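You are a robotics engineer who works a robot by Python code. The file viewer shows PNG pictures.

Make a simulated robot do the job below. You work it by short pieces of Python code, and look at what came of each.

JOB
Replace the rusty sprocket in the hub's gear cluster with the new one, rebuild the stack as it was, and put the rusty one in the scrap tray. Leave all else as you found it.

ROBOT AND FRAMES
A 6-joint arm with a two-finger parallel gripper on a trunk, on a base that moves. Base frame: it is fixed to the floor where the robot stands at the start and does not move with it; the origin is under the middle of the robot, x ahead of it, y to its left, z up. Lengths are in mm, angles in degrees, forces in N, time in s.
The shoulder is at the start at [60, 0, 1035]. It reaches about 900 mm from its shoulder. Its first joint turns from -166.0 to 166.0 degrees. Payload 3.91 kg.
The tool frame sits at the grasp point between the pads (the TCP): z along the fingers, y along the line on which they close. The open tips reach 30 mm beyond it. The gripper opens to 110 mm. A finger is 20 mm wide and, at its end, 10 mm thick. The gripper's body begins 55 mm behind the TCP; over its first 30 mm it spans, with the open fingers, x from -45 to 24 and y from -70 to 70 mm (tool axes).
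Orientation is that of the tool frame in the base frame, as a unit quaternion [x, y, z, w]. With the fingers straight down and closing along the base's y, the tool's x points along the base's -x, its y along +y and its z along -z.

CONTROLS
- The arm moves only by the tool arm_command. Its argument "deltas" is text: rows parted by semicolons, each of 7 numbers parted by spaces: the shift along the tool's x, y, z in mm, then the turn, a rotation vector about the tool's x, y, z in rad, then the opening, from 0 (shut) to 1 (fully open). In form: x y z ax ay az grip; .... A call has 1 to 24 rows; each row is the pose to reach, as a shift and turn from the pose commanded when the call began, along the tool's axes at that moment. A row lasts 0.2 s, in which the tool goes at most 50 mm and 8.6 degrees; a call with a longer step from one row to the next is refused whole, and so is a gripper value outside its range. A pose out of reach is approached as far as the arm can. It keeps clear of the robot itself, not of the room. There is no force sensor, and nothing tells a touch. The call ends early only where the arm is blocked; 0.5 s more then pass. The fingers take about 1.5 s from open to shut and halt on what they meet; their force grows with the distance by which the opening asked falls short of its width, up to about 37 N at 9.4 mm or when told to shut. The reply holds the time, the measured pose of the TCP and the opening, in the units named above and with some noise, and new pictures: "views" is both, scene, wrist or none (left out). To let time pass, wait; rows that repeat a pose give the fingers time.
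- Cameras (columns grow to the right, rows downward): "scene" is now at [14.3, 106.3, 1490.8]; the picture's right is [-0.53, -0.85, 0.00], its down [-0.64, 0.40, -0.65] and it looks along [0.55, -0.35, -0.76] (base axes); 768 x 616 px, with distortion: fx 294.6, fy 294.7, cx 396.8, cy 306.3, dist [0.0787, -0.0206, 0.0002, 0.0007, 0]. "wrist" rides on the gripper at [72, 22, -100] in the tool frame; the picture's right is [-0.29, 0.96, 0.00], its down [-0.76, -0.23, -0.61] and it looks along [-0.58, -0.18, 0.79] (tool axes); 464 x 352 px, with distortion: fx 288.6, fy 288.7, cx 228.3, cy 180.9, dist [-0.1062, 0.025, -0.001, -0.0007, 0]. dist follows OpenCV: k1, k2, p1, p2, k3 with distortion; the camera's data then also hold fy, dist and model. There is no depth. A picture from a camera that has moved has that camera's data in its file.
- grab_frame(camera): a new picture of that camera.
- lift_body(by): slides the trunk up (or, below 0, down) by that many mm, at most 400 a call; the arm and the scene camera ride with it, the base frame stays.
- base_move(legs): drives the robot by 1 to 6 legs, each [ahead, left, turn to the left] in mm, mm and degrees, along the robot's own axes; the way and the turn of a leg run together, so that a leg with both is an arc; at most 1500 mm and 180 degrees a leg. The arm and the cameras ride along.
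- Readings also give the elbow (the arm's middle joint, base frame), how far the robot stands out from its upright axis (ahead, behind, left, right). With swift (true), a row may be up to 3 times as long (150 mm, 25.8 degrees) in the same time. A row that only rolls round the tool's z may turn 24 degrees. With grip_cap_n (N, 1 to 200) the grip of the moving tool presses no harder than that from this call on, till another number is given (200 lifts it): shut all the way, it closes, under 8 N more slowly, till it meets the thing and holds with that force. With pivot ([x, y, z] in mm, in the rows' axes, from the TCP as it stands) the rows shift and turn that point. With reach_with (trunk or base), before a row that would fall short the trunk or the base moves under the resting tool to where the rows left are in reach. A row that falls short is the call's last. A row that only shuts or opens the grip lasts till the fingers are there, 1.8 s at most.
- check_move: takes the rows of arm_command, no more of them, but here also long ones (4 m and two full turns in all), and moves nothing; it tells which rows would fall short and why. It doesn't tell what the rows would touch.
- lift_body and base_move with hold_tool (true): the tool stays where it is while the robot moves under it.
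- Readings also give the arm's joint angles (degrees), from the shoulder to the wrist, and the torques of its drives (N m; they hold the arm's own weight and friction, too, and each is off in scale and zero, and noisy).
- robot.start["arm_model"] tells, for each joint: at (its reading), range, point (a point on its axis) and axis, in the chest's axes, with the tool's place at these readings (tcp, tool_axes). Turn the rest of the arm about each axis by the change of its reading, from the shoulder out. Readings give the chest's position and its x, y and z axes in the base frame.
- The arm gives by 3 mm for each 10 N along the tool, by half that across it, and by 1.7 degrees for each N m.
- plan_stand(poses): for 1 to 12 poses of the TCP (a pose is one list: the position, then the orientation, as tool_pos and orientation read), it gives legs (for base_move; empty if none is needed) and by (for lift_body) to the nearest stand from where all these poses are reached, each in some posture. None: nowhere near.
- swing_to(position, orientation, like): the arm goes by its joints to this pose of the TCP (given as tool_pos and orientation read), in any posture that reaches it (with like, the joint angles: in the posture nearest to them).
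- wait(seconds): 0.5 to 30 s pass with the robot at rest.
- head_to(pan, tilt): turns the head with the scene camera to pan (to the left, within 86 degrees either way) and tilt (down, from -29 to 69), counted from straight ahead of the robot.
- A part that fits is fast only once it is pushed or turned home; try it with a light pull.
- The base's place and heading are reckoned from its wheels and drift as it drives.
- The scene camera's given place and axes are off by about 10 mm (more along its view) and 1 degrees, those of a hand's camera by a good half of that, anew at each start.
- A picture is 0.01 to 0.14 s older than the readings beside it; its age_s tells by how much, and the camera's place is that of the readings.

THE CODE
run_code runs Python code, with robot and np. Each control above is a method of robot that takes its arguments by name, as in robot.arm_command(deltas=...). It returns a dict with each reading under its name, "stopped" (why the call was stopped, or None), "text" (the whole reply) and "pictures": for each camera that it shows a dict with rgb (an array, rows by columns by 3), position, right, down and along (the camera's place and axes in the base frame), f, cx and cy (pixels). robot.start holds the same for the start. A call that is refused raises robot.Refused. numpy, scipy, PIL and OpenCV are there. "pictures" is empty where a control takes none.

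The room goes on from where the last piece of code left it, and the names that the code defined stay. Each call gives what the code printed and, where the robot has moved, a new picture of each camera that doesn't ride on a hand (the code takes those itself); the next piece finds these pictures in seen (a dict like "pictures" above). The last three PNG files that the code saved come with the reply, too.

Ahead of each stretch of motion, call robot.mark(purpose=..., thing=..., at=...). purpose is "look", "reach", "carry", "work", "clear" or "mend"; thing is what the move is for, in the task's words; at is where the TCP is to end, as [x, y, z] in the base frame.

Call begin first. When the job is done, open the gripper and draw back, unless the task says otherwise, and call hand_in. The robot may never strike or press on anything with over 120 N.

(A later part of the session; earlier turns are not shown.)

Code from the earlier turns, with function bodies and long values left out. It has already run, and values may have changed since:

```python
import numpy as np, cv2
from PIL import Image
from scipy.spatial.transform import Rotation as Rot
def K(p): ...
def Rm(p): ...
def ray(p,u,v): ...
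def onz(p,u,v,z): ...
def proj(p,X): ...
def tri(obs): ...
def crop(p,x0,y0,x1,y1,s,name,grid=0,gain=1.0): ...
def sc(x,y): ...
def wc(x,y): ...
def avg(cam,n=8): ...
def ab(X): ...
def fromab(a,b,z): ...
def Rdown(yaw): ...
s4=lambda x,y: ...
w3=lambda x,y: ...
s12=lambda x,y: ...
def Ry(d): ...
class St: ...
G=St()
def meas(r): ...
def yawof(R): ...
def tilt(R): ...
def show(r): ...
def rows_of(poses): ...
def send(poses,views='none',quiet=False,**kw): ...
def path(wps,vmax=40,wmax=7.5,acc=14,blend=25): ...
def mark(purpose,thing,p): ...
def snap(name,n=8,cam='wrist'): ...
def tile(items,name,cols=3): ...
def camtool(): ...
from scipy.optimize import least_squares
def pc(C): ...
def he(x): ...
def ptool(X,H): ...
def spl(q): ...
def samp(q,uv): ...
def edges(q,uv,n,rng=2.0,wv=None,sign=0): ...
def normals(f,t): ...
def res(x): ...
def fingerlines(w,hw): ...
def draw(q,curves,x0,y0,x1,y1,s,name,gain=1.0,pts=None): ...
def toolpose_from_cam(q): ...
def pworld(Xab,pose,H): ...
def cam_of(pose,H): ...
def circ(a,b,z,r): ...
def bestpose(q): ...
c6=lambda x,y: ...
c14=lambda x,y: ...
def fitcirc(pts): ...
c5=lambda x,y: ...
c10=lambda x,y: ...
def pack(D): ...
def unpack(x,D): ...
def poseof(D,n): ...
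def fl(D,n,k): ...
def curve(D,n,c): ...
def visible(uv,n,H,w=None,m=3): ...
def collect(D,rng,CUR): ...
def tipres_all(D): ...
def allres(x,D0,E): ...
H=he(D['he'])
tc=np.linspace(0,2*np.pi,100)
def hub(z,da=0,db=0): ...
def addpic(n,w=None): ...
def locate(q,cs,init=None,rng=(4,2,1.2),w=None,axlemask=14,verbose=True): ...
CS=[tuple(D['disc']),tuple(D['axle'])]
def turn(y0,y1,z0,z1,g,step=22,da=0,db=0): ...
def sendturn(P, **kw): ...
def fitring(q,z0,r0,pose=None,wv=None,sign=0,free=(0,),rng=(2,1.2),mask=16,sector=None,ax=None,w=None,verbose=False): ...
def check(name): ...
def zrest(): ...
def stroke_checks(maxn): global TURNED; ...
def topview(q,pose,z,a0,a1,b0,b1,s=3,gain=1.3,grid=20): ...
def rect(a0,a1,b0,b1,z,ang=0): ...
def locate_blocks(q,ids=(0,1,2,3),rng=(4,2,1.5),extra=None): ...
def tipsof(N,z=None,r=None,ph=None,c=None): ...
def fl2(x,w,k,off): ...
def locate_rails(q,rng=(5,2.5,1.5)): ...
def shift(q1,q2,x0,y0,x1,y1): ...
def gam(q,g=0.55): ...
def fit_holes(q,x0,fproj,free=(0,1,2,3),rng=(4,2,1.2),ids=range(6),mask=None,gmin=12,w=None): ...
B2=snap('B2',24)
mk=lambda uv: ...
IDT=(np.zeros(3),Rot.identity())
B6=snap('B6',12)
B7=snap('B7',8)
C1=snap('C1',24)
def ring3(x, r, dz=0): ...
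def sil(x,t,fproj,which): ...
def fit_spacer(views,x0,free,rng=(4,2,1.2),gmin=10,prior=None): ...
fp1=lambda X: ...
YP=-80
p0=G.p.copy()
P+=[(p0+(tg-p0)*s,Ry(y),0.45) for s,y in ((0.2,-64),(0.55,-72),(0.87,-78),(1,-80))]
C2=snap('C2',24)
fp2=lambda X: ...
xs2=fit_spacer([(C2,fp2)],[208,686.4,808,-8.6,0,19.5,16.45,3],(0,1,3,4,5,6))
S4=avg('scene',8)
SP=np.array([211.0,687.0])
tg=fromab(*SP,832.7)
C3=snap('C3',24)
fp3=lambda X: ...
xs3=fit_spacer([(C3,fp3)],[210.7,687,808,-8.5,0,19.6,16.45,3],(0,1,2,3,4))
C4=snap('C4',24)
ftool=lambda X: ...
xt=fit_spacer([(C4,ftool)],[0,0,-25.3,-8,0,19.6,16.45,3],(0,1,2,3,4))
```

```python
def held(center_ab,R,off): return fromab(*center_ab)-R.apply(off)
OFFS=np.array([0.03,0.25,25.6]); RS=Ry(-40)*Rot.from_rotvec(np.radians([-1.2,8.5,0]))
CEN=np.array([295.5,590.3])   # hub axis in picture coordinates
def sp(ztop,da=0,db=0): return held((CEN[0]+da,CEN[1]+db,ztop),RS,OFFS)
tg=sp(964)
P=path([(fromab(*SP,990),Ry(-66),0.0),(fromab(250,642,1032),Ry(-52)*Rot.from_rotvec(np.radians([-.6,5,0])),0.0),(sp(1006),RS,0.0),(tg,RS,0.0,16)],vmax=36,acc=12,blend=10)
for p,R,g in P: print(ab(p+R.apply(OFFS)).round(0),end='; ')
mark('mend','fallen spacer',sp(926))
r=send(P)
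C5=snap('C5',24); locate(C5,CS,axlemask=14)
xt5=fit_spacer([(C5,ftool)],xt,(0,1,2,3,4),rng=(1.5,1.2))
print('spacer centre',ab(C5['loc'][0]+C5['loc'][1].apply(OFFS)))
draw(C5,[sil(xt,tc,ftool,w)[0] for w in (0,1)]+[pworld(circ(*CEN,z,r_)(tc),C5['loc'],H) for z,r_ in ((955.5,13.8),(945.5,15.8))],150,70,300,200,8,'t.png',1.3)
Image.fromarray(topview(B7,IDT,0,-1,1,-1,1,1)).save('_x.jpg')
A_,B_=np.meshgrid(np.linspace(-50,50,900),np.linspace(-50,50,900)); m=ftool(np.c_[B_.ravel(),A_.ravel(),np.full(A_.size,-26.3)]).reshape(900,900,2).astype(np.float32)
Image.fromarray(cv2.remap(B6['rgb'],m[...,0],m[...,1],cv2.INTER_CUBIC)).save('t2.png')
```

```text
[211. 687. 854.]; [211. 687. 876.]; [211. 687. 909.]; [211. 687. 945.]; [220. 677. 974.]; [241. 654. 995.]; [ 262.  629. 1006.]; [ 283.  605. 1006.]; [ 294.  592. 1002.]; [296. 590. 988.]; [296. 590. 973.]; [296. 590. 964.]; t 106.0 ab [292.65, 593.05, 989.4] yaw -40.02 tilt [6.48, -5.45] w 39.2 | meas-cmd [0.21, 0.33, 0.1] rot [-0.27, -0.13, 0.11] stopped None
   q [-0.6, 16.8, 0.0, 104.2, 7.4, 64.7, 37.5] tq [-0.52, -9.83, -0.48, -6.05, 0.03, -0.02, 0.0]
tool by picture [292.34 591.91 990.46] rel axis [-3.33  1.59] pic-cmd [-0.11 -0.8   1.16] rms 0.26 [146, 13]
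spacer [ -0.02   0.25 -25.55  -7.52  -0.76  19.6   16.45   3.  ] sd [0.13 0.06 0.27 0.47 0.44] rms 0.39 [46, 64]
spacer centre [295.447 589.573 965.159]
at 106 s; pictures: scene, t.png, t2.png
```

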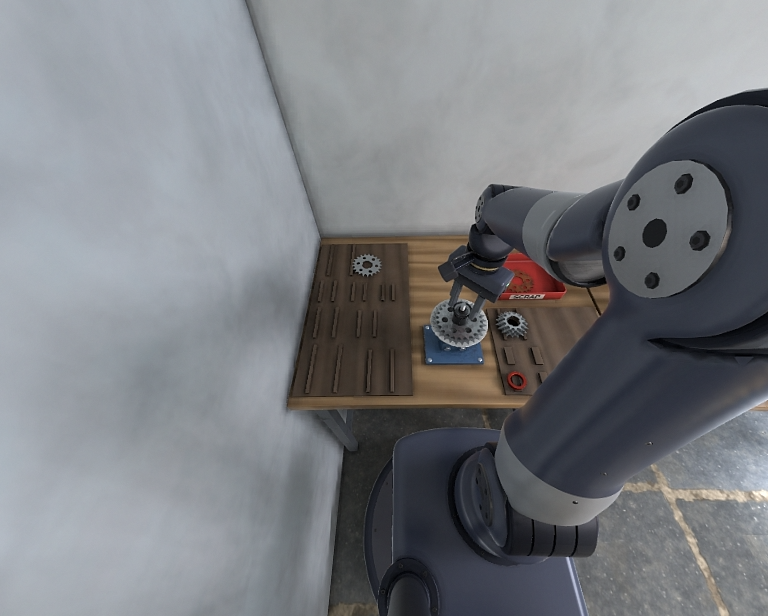

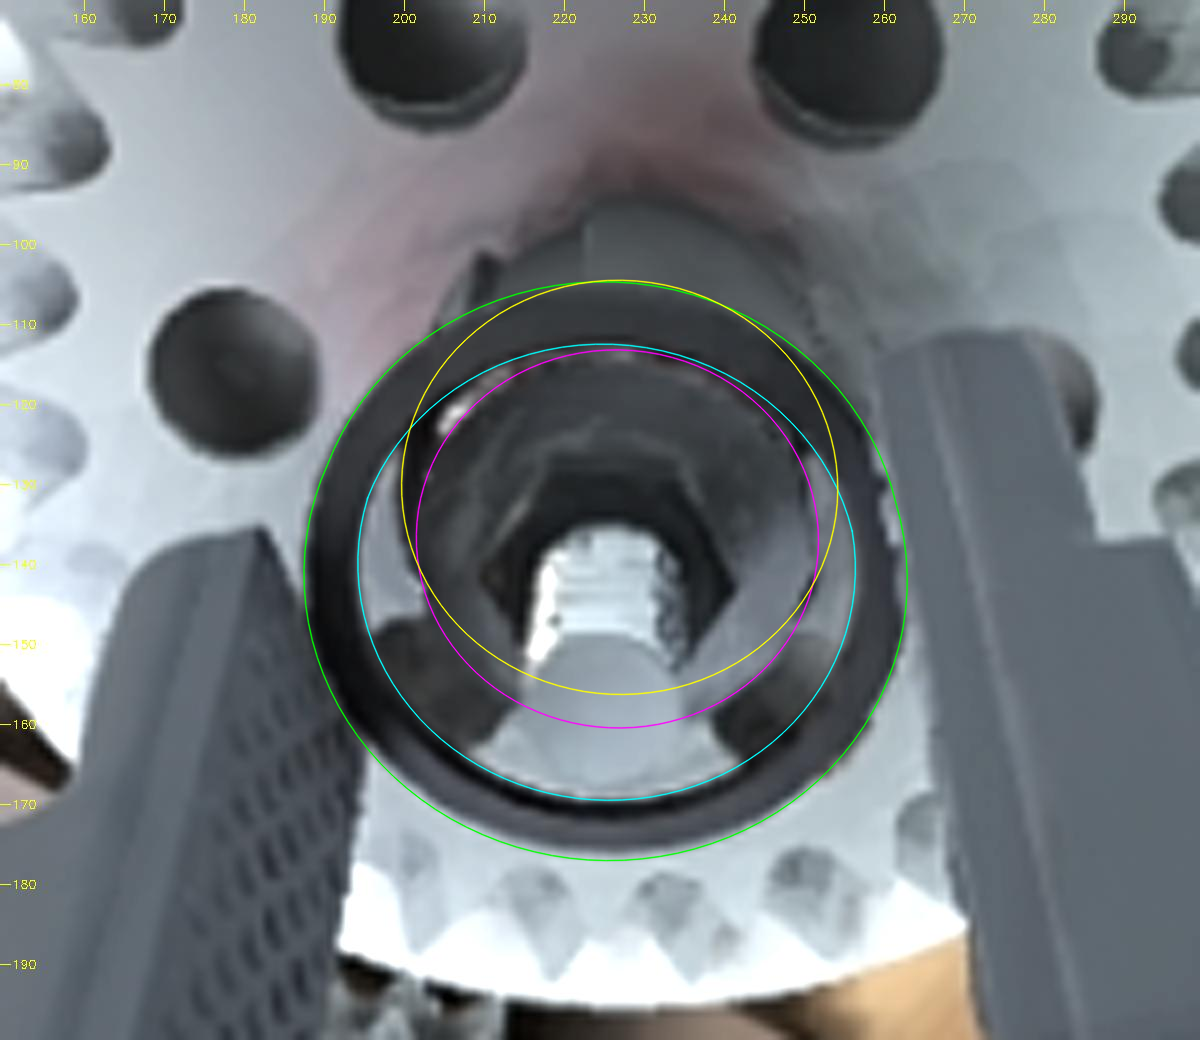

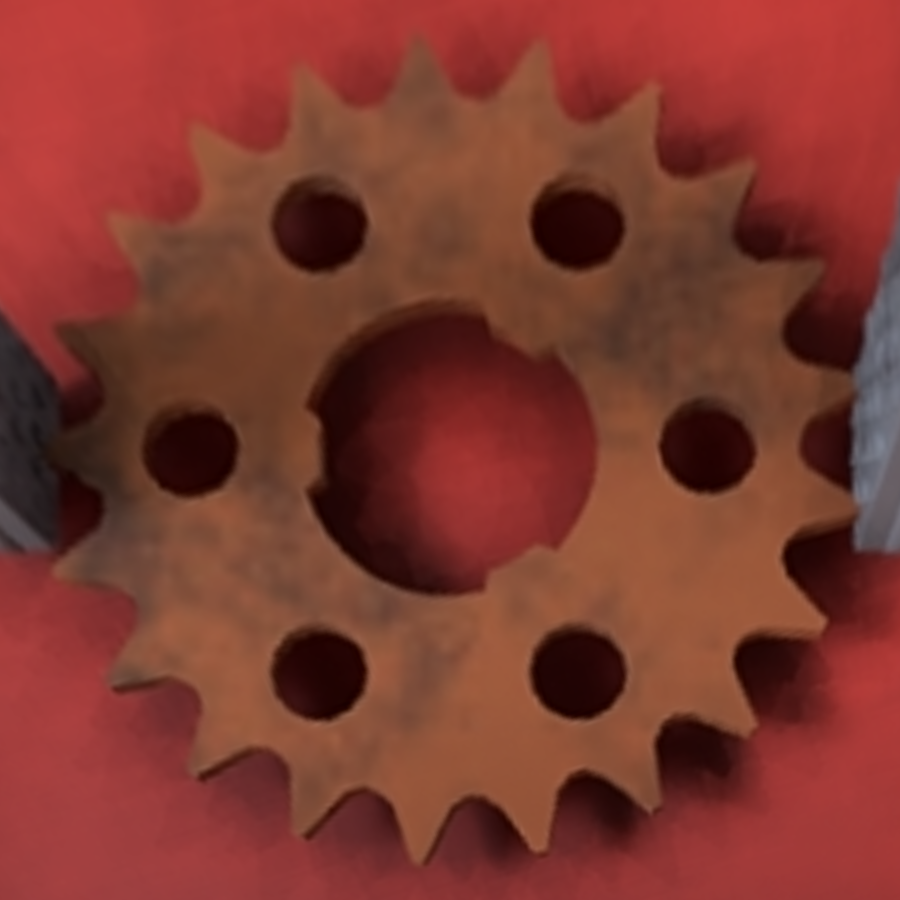

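```python
r=send(path([(sp(950.5,0.05,0.75),RS,0.0)],vmax=8,acc=6))
C6=snap('C6',24); locate(C6,CS,axlemask=16)
print('spacer centre',ab(C6['loc'][0]+C6['loc'][1].apply(OFFS)))
draw(C6,[sil(xt,tc,ftool,w)[0] for w in (0,1)]+[pworld(circ(*CEN,z,r_)(tc),C6['loc'],H) for z,r_ in ((955.5,13.8),(945.5,15.8))],170,85,280,195,11,'t.png',1.5)
```

```text
t 107.0 ab [292.71, 592.96, 975.4] yaw -40.03 tilt [6.45, -5.67] w 39.2 | meas-cmd [0.21, -0.5, -0.4] rot [-0.1, 0.02, 0.12] stopped None
   q [-0.7, 18.2, 0.0, 105.3, 7.5, 62.3, 37.2] tq [-0.64, -10.68, -0.69, -5.21, -0.01, -0.09, -0.01]
tool by picture [292.7  592.11 977.  ] rel axis [-2.97  1.79] pic-cmd [ 0.2  -1.36  1.19] rms 0.28 [144, 19]
spacer centre [295.823 589.709 951.698]
at 107 s; pictures: scene, t.png
```

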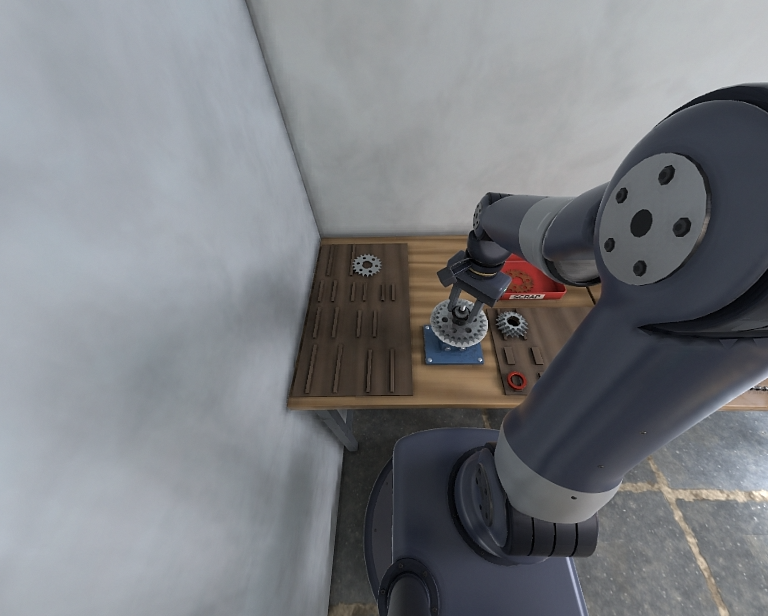

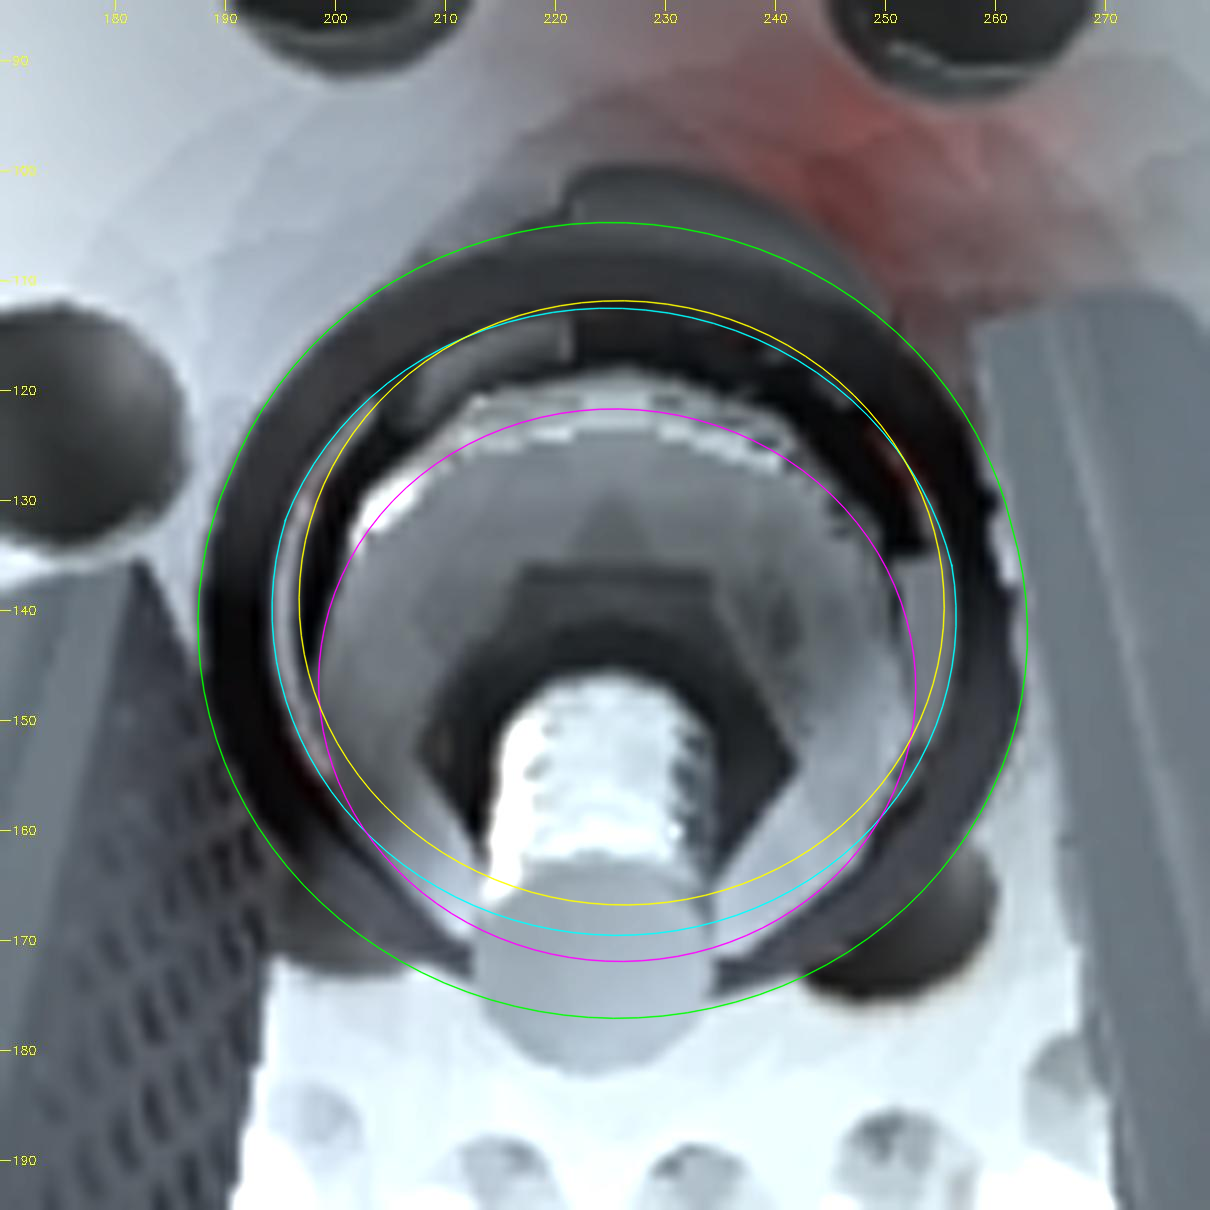

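```python
r=send([(sp(z,-0.3,1.4),RS,0.0) for z in (949.5,948,946,944,942)])
C7=snap('C7',16); locate(C7,CS,axlemask=16)
print('spacer centre',ab(C7['loc'][0]+C7['loc'][1].apply(OFFS)))
draw(C7,[sil(xt,tc,ftool,w)[0] for w in (0,1)]+[pworld(circ(*CEN,z,r_)(tc),C7['loc'],H) for z,r_ in ((955.5,13.8),(945.5,15.8))],170,85,280,195,9,'t.png',1.5)
```

```text
t 108.4 ab [291.61, 594.64, 968.6] yaw -40.04 tilt [6.24, -5.53] w 38.3 | meas-cmd [-0.54, 0.52, 1.3] rot [-0.03, -0.22, 0.12] stopped None
   q [-0.7, 19.3, 0.0, 105.7, 7.4, 60.7, 37.1] tq [-1.52, -9.62, -0.69, -4.2, 0.26, 0.34, 0.03]
tool by picture [291.67 593.72 968.49] rel axis [-4.   3.4] pic-cmd [-0.48 -0.4   1.19] rms 0.3 [146, 16]
spacer centre [294.694 591.404 943.178]
at 108 s; pictures: scene, t.png
```

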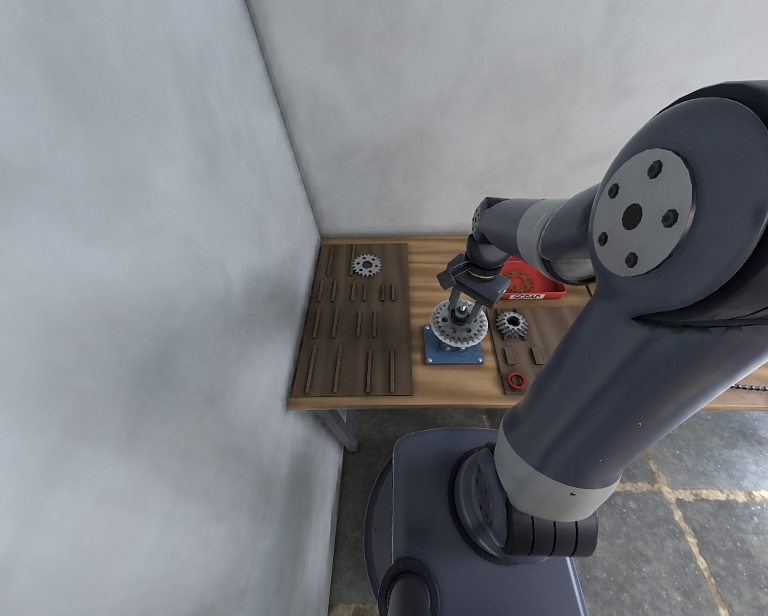

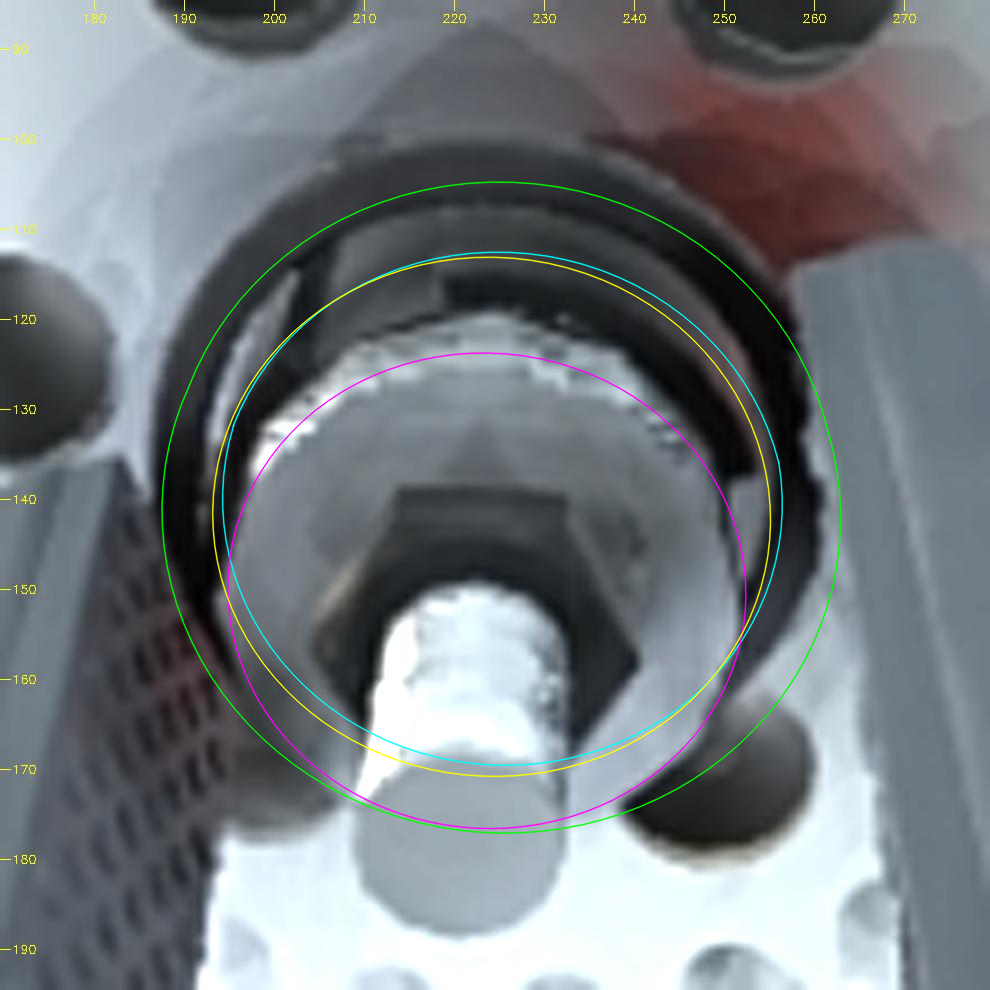

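```python
C7=snap('C7',32); locate(C7,CS,axlemask=16)
tile([(gam(C6,.55),180,90,270,185,8,1.0),(gam(C7,.55),180,90,270,185,8,1.0)],'t.png',2)
S5=avg('scene',16); crop(S5,435,290,490,340,14,'t2.png',10,1.4)
```

```text
tool by picture [291.66 593.72 968.51] rel axis [-4.01  3.4 ] pic-cmd [-0.49 -0.4   1.2 ] rms 0.3 [146, 15]
at 108 s; pictures: t.png, t2.png
```

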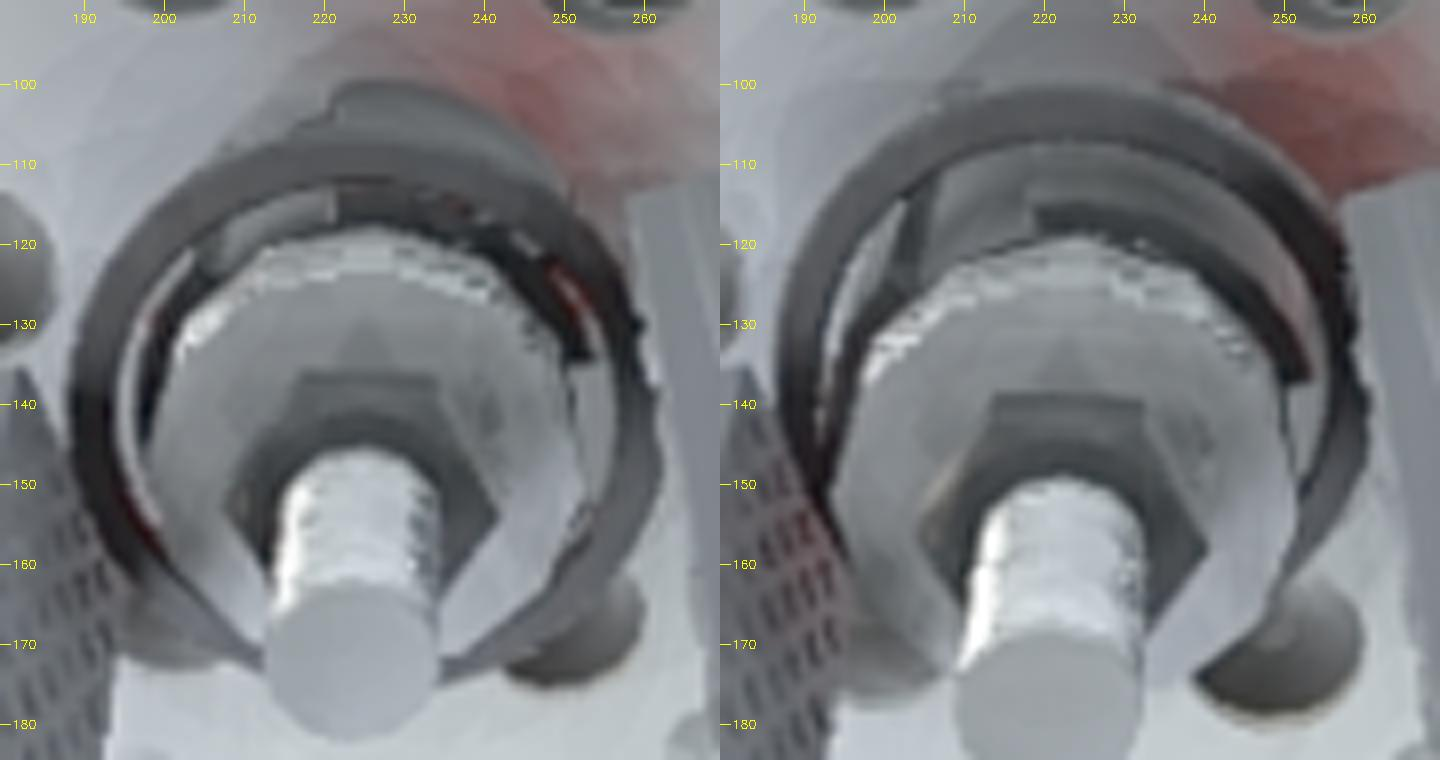

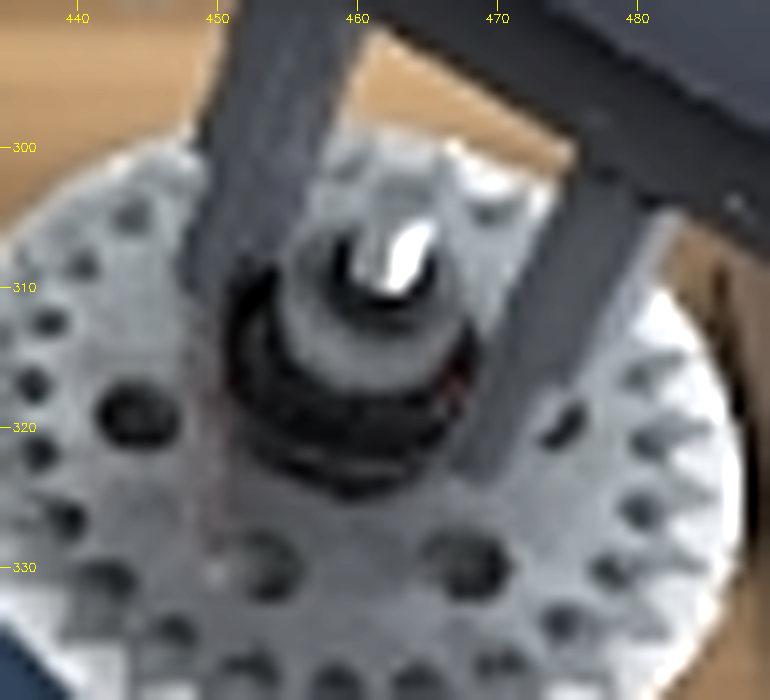

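```python
c8=lambda x,y,ox=0:(180+(x-ox)/8-.5,90+y/8-.5)
outer=[(780,400),(783,340),(800,255),(850,175),(930,120),(1020,90),(1100,88),(1200,118),(1290,185),(1335,255),(1366,400),(1360,470),(1320,550)]
inner=[(822,420),(823,350),(850,262),(905,195),(980,155),(1070,140),(1160,158),(1240,210),(1300,285),(1328,370),(1328,440),(1305,510)]
def fitpts(q,outer,inner,x0,ox,free=(0,1,2,3,4)):
    fp=lambda X:pworld(X,q['loc'],H); t=np.linspace(0,2*np.pi,720); x=np.array(x0,float); free=list(free)
    def rs(y):
        xx=x.copy(); xx[free]=y; o=[]
        for w,L in ((0,outer),(1,inner)):
            uv,nn=sil(xx,t,fp,w)
            for u in L:
                u=np.array(c8(*u,ox)); k=np.argmin(((uv-u)**2).sum(1)); o.append((uv[k]-u)@nn[k]/.35)
        return np.array(o)
    f=least_squares(rs,x[free],diff_step=None,x_scale=[.3,.3,1,3,3][:len(free)]); x[free]=f.x
    print(x.round(2),np.sqrt(np.diag(np.linalg.pinv(f.jac.T@f.jac))).round(2),(f.fun.std()*.35).round(2)); return x
for t0 in (0,-15,15):
    x7=fitpts(C7,outer,inner,[296,589,942,t0*.64,-t0*.77,19.45,16.55,3],720)
print('tool x dir in ab',ab(C7['loc'][1].apply([1,0,0])),'camera',ab(cam_of(C7['loc'],H)['position']))
# spline top from B2: outer arc of the rib's top
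for q,pts in ((B2,[(100+450/5,40+600/5),(100+480/5,40+548/5),(100+520/5,40+518/5),(100+590/5,40+500/5),(100+720/5,40+530/5),(100+760/5,40+578/5),(100+778/5,40+630/5)]),):
    for z in (943,945,947):
        P_=np.array([ab(onz(cam_of(q['loc'],H),u-.5,v-.5,z)) for u,v in pts]); print(z,np.hypot(*(P_[:,:2]-CEN).T).round(1))
fp=lambda X:pworld(X,C7['loc'],H)
draw(gam(C7,.55),[sil(x7,tc,fp,w)[0] for w in (0,1)]+[fp(circ(*CEN,z,r_)(tc)) for z,r_ in ((945.5,15.8),(921,15.8))],175,85,275,190,10,'t.png',1.0)
```

```text
[296.09 589.1  943.23  -5.07  10.24  19.45  16.55   3.  ] [0.1  0.12 0.45 1.6  1.52] 0.55
[296.12 589.08 943.33  -5.34  10.41  19.45  16.55   3.  ] [0.1  0.12 0.45 1.62 1.54] 0.55
[296.11 589.09 943.31  -4.93  10.15  19.45  16.55   3.  ] [0.1  0.12 0.45 1.6  1.51] 0.55
tool x dir in ab [ 0.635 -0.759  0.144] camera [ 344.796  562.148 1082.352]
943 [15.9 14.7 13.9 12.9 13.5 14.1 15.6]
945 [15.8 15.2 14.7 14.  14.3 14.4 15.3]
947 [15.9 15.7 15.6 15.1 15.1 14.8 15.1]
at 108 s; pictures: t.png
```

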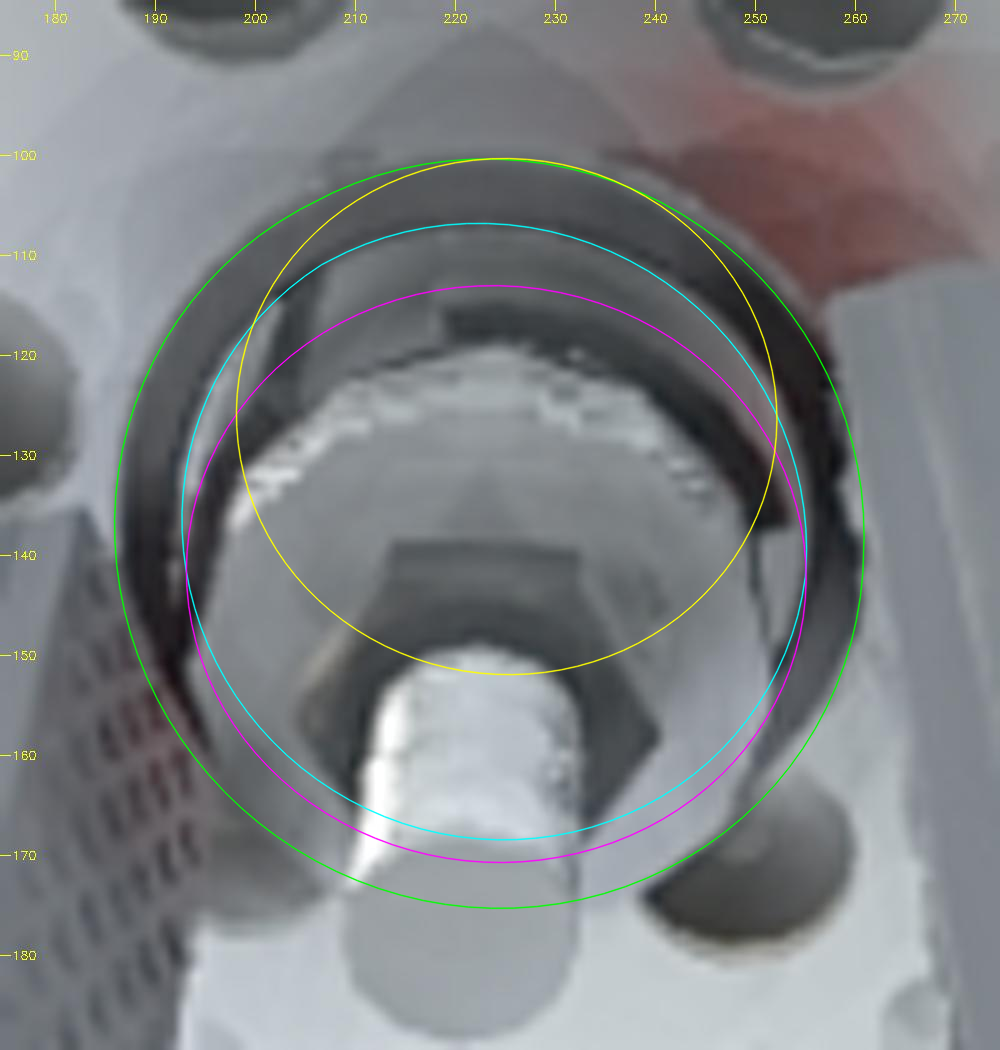

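```python
def fit_spacer2(q,fp,x0,free,mask,rng=(1.5,1.2),gmin=5,prior=None):
    x=np.array(x0,float); free=list(free); t=np.linspace(0,2*np.pi,120,endpoint=False); qq=dict(rgb=gam(q,.6))
    for rg in rng:
        E=[]
        for w in (0,1):
            uv,nn=sil(x,t,fp,w); e,g=edges(qq,uv,nn,rg,wv=(.33,.33,.33),sign=1 if w==0 else -1); ok=(g>gmin)&mask(uv,w); E.append((w,ok,e,nn))
        def rs(y):
            xx=x.copy(); xx[free]=y; return np.concatenate([((sil(xx,t,fp,w)[0]-e)*nn).sum(1)[ok]/.3 for w,ok,e,nn in E]+([prior(xx)] if prior else []))
        f=least_squares(rs,x[free],loss='soft_l1'); x[free]=f.x
    print('spacer',x.round(2),'sd',np.sqrt(np.diag(np.linalg.pinv(f.jac.T@f.jac))).round(2),'rms',round(f.fun.std()*.3,2),'cost',round(f.cost,1),[int(e[1].sum()) for e in E]); return x,np.vstack([e[2][e[1]] for e in E])
def mk7(uv,w):
    if w==0: return ((uv[:,0]<255)&(uv[:,1]<138))|((uv[:,0]>245)&(uv[:,1]>143)&(uv[:,1]<162))
    return (uv[:,1]<138)|((uv[:,0]>245)&(uv[:,1]<152))
fp6=lambda X:pworld(X,C6['loc'],H)
x6,_=fit_spacer2(C6,fp6,[295.8,589.7,951.7,0,0,19.5,16.5,3],(0,1,2,3,4),lambda uv,w:(uv[:,1]<175)&((w==1)&(uv[:,1]<150)&(abs(uv[:,0]-225)>22)|(w==0)&visible(uv,None,H,39,2)&((abs(uv[:,0]-225)>12))))
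for t0 in (0,10,20,28):
    x7,pts=fit_spacer2(C7,fp,[296.1,589.1,943.3,-t0*.64,t0*.77,19.5,16.5,3],(0,1,2,3,4),mk7,rng=(2.5,1.5,1.2))
draw(gam(C7,.55),[sil(x7,tc,fp,w)[0] for w in (0,1)],175,85,275,190,10,'t.png',1.0,pts=pts)
crop(gam(B2,.5),180,105,270,185,13,'t2.png',10)
```

```text
spacer [295.86 589.68 951.93   1.96  -0.92  19.5   16.5    3.  ] sd [0.08 0.04 0.27 0.58 0.53] rms 0.31 cost 31.1 [46, 44]
spacer [296.41 589.33 942.97  -1.63   1.64  19.5   16.5    3.  ] sd [0.08 0.04 0.26 0.95 0.59] rms 0.37 cost 63.1 [58, 69]
spacer [296.41 589.33 942.96  -1.64   1.7   19.5   16.5    3.  ] sd [0.08 0.04 0.25 0.95 0.59] rms 0.37 cost 62.5 [58, 69]
spacer [296.53 588.81 943.94 -14.92  13.67  19.5   16.5    3.  ] sd [0.1  0.14 0.47 1.45 1.48] rms 0.48 cost 93.3 [57, 67]
spacer [296.41 589.33 943.    -1.73   1.65  19.5   16.5    3.  ] sd [0.08 0.04 0.25 0.94 0.58] rms 0.37 cost 61.8 [58, 69]
at 108 s; pictures: t.png, t2.png
```

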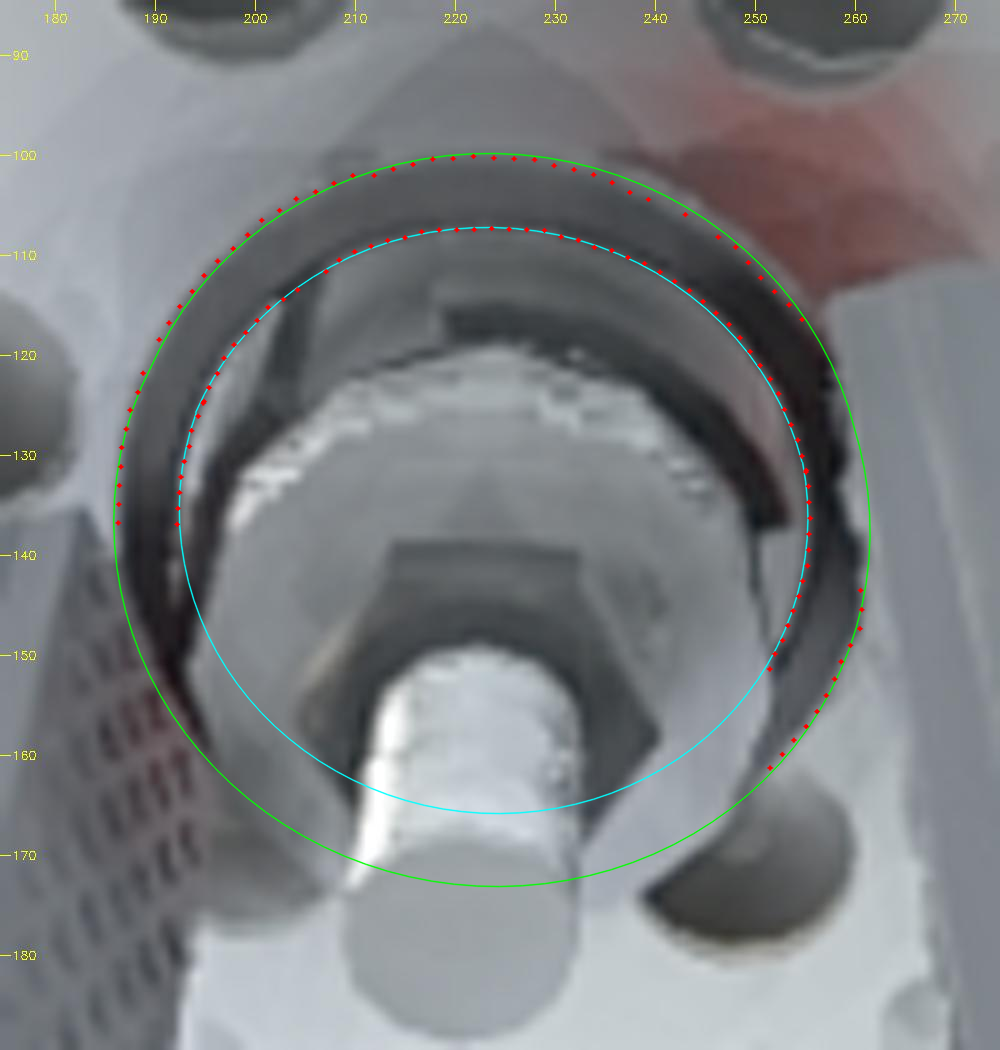

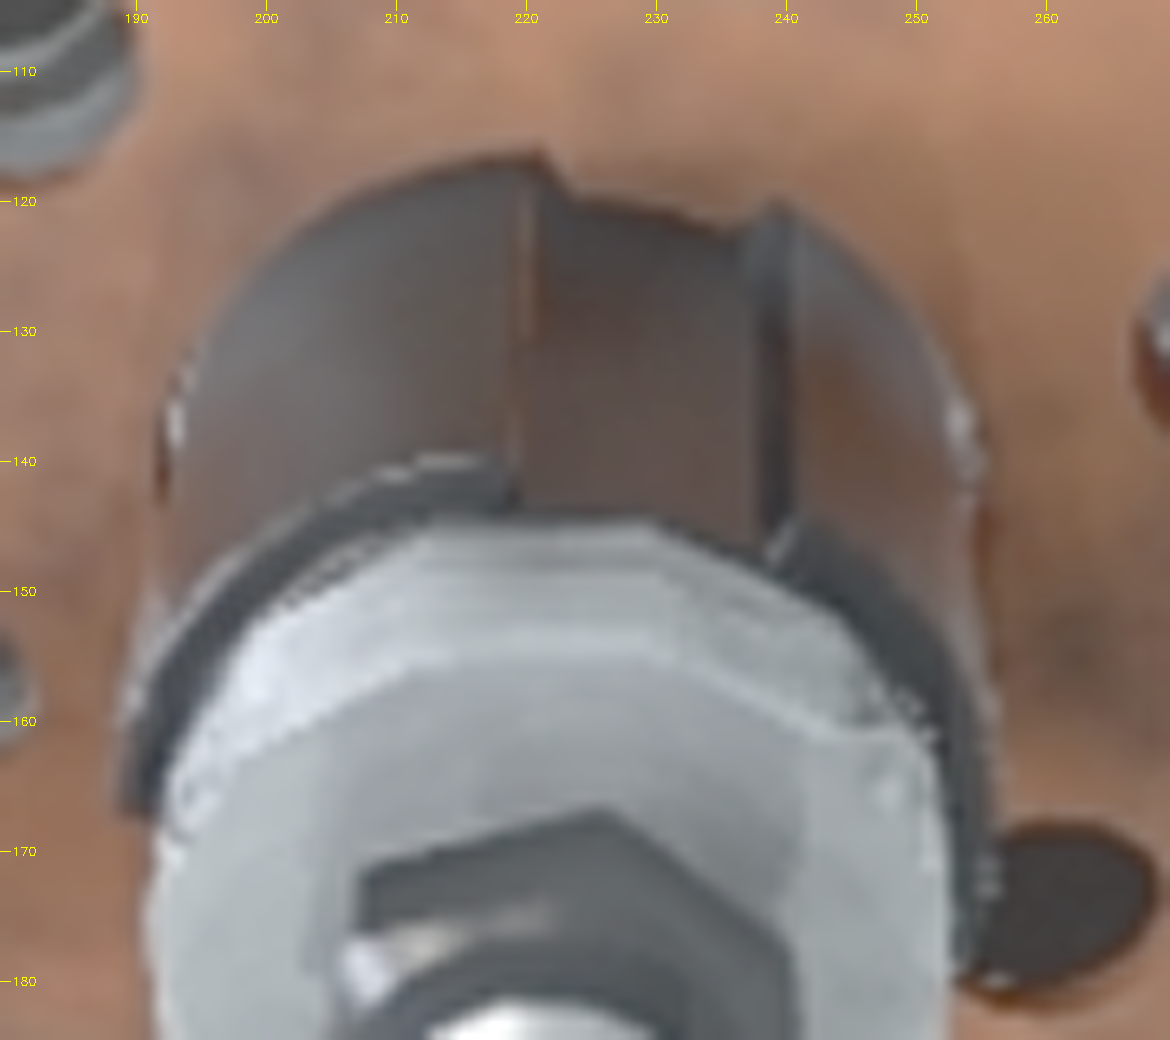

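```python
r=send([(sp(z,-1.6,2.8),RS,0.0) for z in (941,938,934,930,927.6,926.6)])
C8=snap('C8',12); locate(C8,CS,axlemask=18)
mark('clear','spacer',sp(1006,-1.6,2.8))
r=send([(G.p,RS,0.47)],grip_cap_n=200)
C9=snap('C9',16); locate(C9,CS,axlemask=18)
fp9=lambda X:pworld(X,C9['loc'],H)
x9,pts=fit_spacer2(C9,fp9,[295.5,590.3,924,0,0,19.4,16.5,3],(0,1,2),lambda uv,w:(uv[:,1]<140)&((w==0)|(abs(uv[:,0]-225)>100)),rng=(3,1.5,1.2))
draw(gam(C9,.7),[sil(x9,tc,fp9,w)[0] for w in (0,1)],160,80,290,200,8,'t.png',1.0)
```

```text
t 109.8 ab [291.7, 594.69, 953.9] yaw -40.04 tilt [6.32, -5.77] w 38.3 | meas-cmd [0.85, -0.83, 2.0] rot [0.06, 0.01, 0.13] stopped None
   q [-0.6, 21.3, 0.0, 106.3, 7.6, 58.4, 36.7] tq [-0.8, -9.88, -0.48, -5.69, 0.04, -0.23, -0.03]
tool by picture [291.51 594.78 953.91] rel axis [-4.16  4.46] pic-cmd [ 0.66 -0.73  2.  ] rms 0.31 [118, 14]
t 110.4 ab [292.26, 596.74, 953.5] yaw -39.98 tilt [6.19, -5.87] w 51.4 | meas-cmd [1.42, 1.22, 1.6] rot [0.23, 0.01, 0.07] stopped None
   q [-0.5, 21.4, 0.0, 106.1, 7.5, 58.5, 36.7] tq [-0.33, -10.95, -0.55, -4.38, -0.07, -0.03, -0.04]
tool by picture [291.06 595.66 953.81] rel axis [-4.61  5.34] pic-cmd [0.22 0.14 1.91] rms 0.34 [118, 17]
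spacer [296.04 589.89 928.57   0.     0.    19.4   16.5    3.  ] sd [0.11 0.05 0.49] rms 0.41 cost 30.2 [55, 0]
at 110 s; pictures: scene, t.png
```

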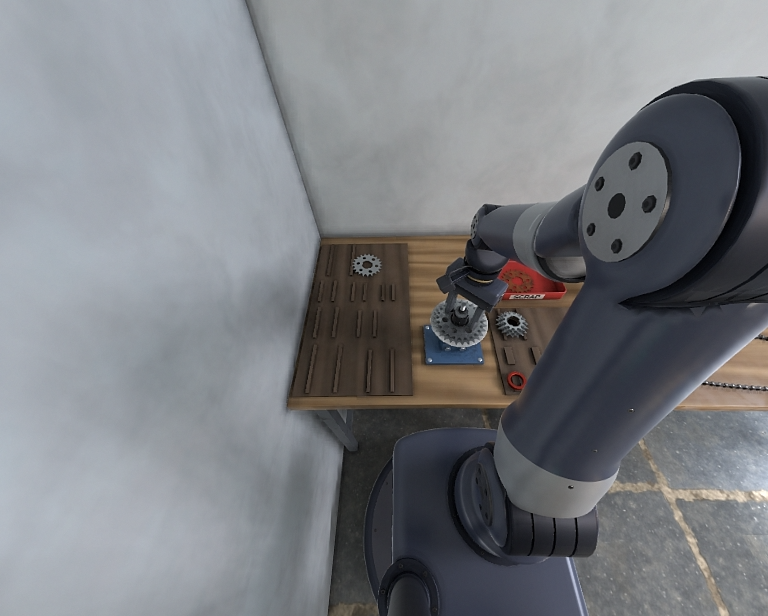

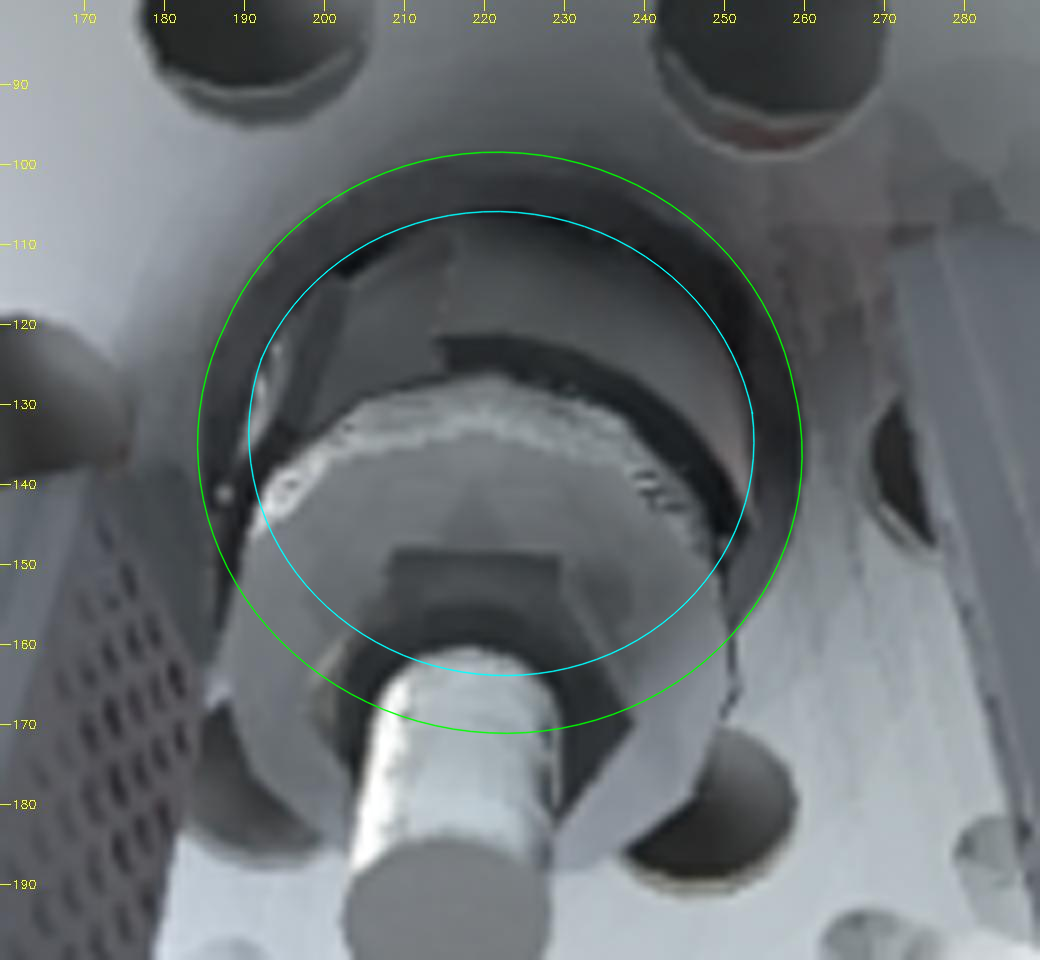

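```python
tg=hub(1000,0,-4)
P=path([(sp(950,-1.2,2.2),RS,0.5),(tg,Ry(-22),0.7)],vmax=25,acc=14,blend=6,wmax=8)
r=send(P)
C10=snap('C10',32); locate(C10,CS,axlemask=14)
fp10=lambda X:pworld(X,C10['loc'],H)
x10,pts=fit_spacer2(C10,fp10,[295.5,590.3,925,0,0,19.4,16.5,3],(0,1,2),lambda uv,w:(uv[:,1]<125)&(w==0),rng=(3,1.5,1.2))
for z in (924,928.5): print(z,fit_spacer2(C10,fp10,[295.5,590.3,z,0,0,19.4,16.5,3],(0,1,5),lambda uv,w:(uv[:,1]<125)&(w==0),rng=(3,1.5,1.2))[0][:2]-CEN)
crop(gam(C10,.6),175,70,275,170,11,'t.png',10)
```

```text
t 111.9 ab [295.71, 586.2, 1000.7] yaw -22.02 tilt [0.25, 0.04] w 76.8 | meas-cmd [0.01, 0.4, 0.7] rot [-0.25, 0.06, 0.02] stopped None
   q [-5.4, 11.8, 0.0, 107.6, 0.2, 60.5, 27.6] tq [-0.2, -8.11, -0.68, -6.03, -0.04, -0.05, 0.03]
tool by picture [ 295.6   584.85 1001.22] rel axis [-0.07 -5.48] pic-cmd [-0.1  -0.95  1.22] rms 0.24 [160, 18]
spacer [296.24 589.07 929.32   0.     0.    19.4   16.5    3.  ] sd [0.07 0.09 0.32] rms 0.22 cost 15.2 [80, 0]
spacer [294.8  590.99 924.     0.     0.    19.98  16.5    3.  ] sd [0.04 0.05 0.04] rms 0.22 cost 15.1 [80, 0]
924 [-0.696  0.687]
spacer [296.02 589.36 928.5    0.     0.    19.48  16.5    3.  ] sd [0.04 0.05 0.04] rms 0.22 cost 15.3 [80, 0]
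928.5 [ 0.521 -0.944]
at 112 s; pictures: scene, t.png
```

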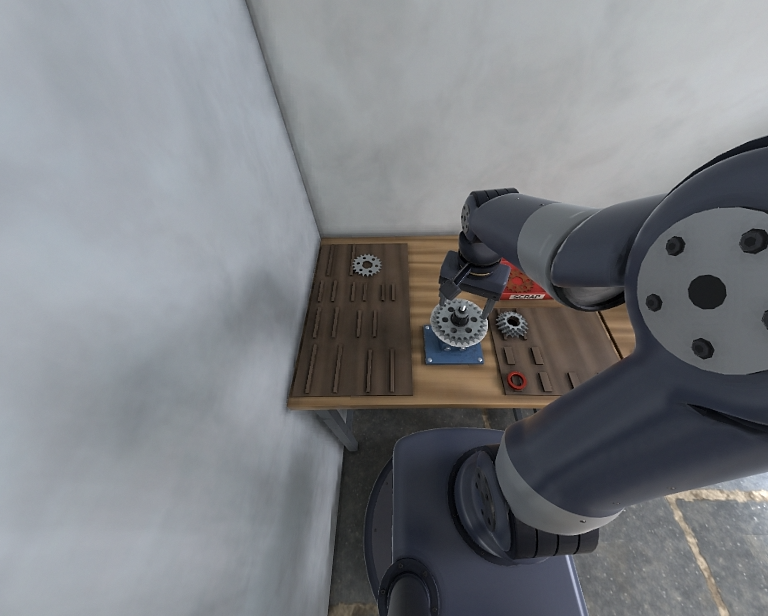

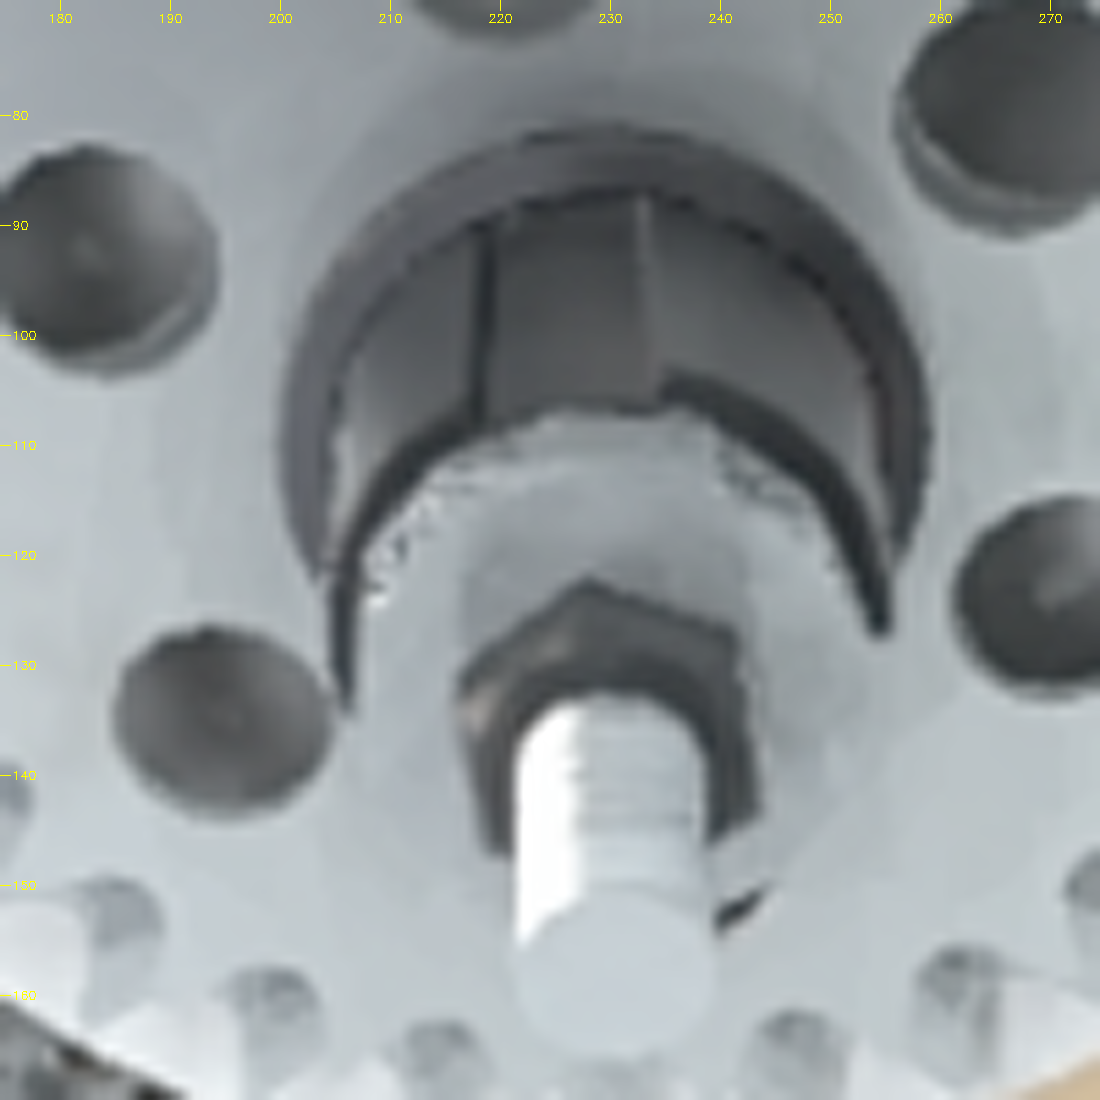

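```python
tg=fromab(531,850,895)
P=path([(hub(1028,0,-4),Ry(-21),0.78),(fromab(400,705,1020),Ry(-16),0.9),(tg,Ry(-10),0.95)],vmax=44,acc=14,blend=10)
for p,R,g in P: print(ab(p).round(0),end='; ')
print(robot.check_move(deltas=rows_of(P))['text'])
mark('reach','new sprocket',tg)
r=send(P)
N1=snap('N1',24); N1['pose']=bestpose(N1); print(ab(N1['pose'][0]))
crop(N1,0,0,464,290,3,'w.png',20,1.1)
Image.fromarray(topview(N1,N1['pose'],813,470,600,795,925,8,1.1,10)).save('t.png')
```

```text
[ 296.  586. 1010.]; [ 300.  590. 1027.]; [ 322.  616. 1026.]; [ 349.  647. 1024.]; [ 376.  677. 1022.]; [ 402.  707. 1017.]; [425. 733. 996.]; [449. 759. 974.]; [472. 784. 952.]; [495. 810. 930.]; [513. 831. 912.]; [526. 844. 900.]; [531. 850. 895.]; every row is in reach
t 115.7 ab [532.22, 851.27, 894.4] yaw -10.04 tilt [-0.2, -0.17] w 104.4 | meas-cmd [1.22, 1.27, -0.6] rot [0.22, 0.13, 0.04] stopped None
   q [-24.2, 67.1, 0.0, 35.4, 0.0, 77.6, 34.5] tq [-0.65, -23.52, -0.7, -6.91, -0.11, -0.16, 0.01]
[531.249 851.64  895.036]
at 116 s; pictures: scene, w.png, t.png
```

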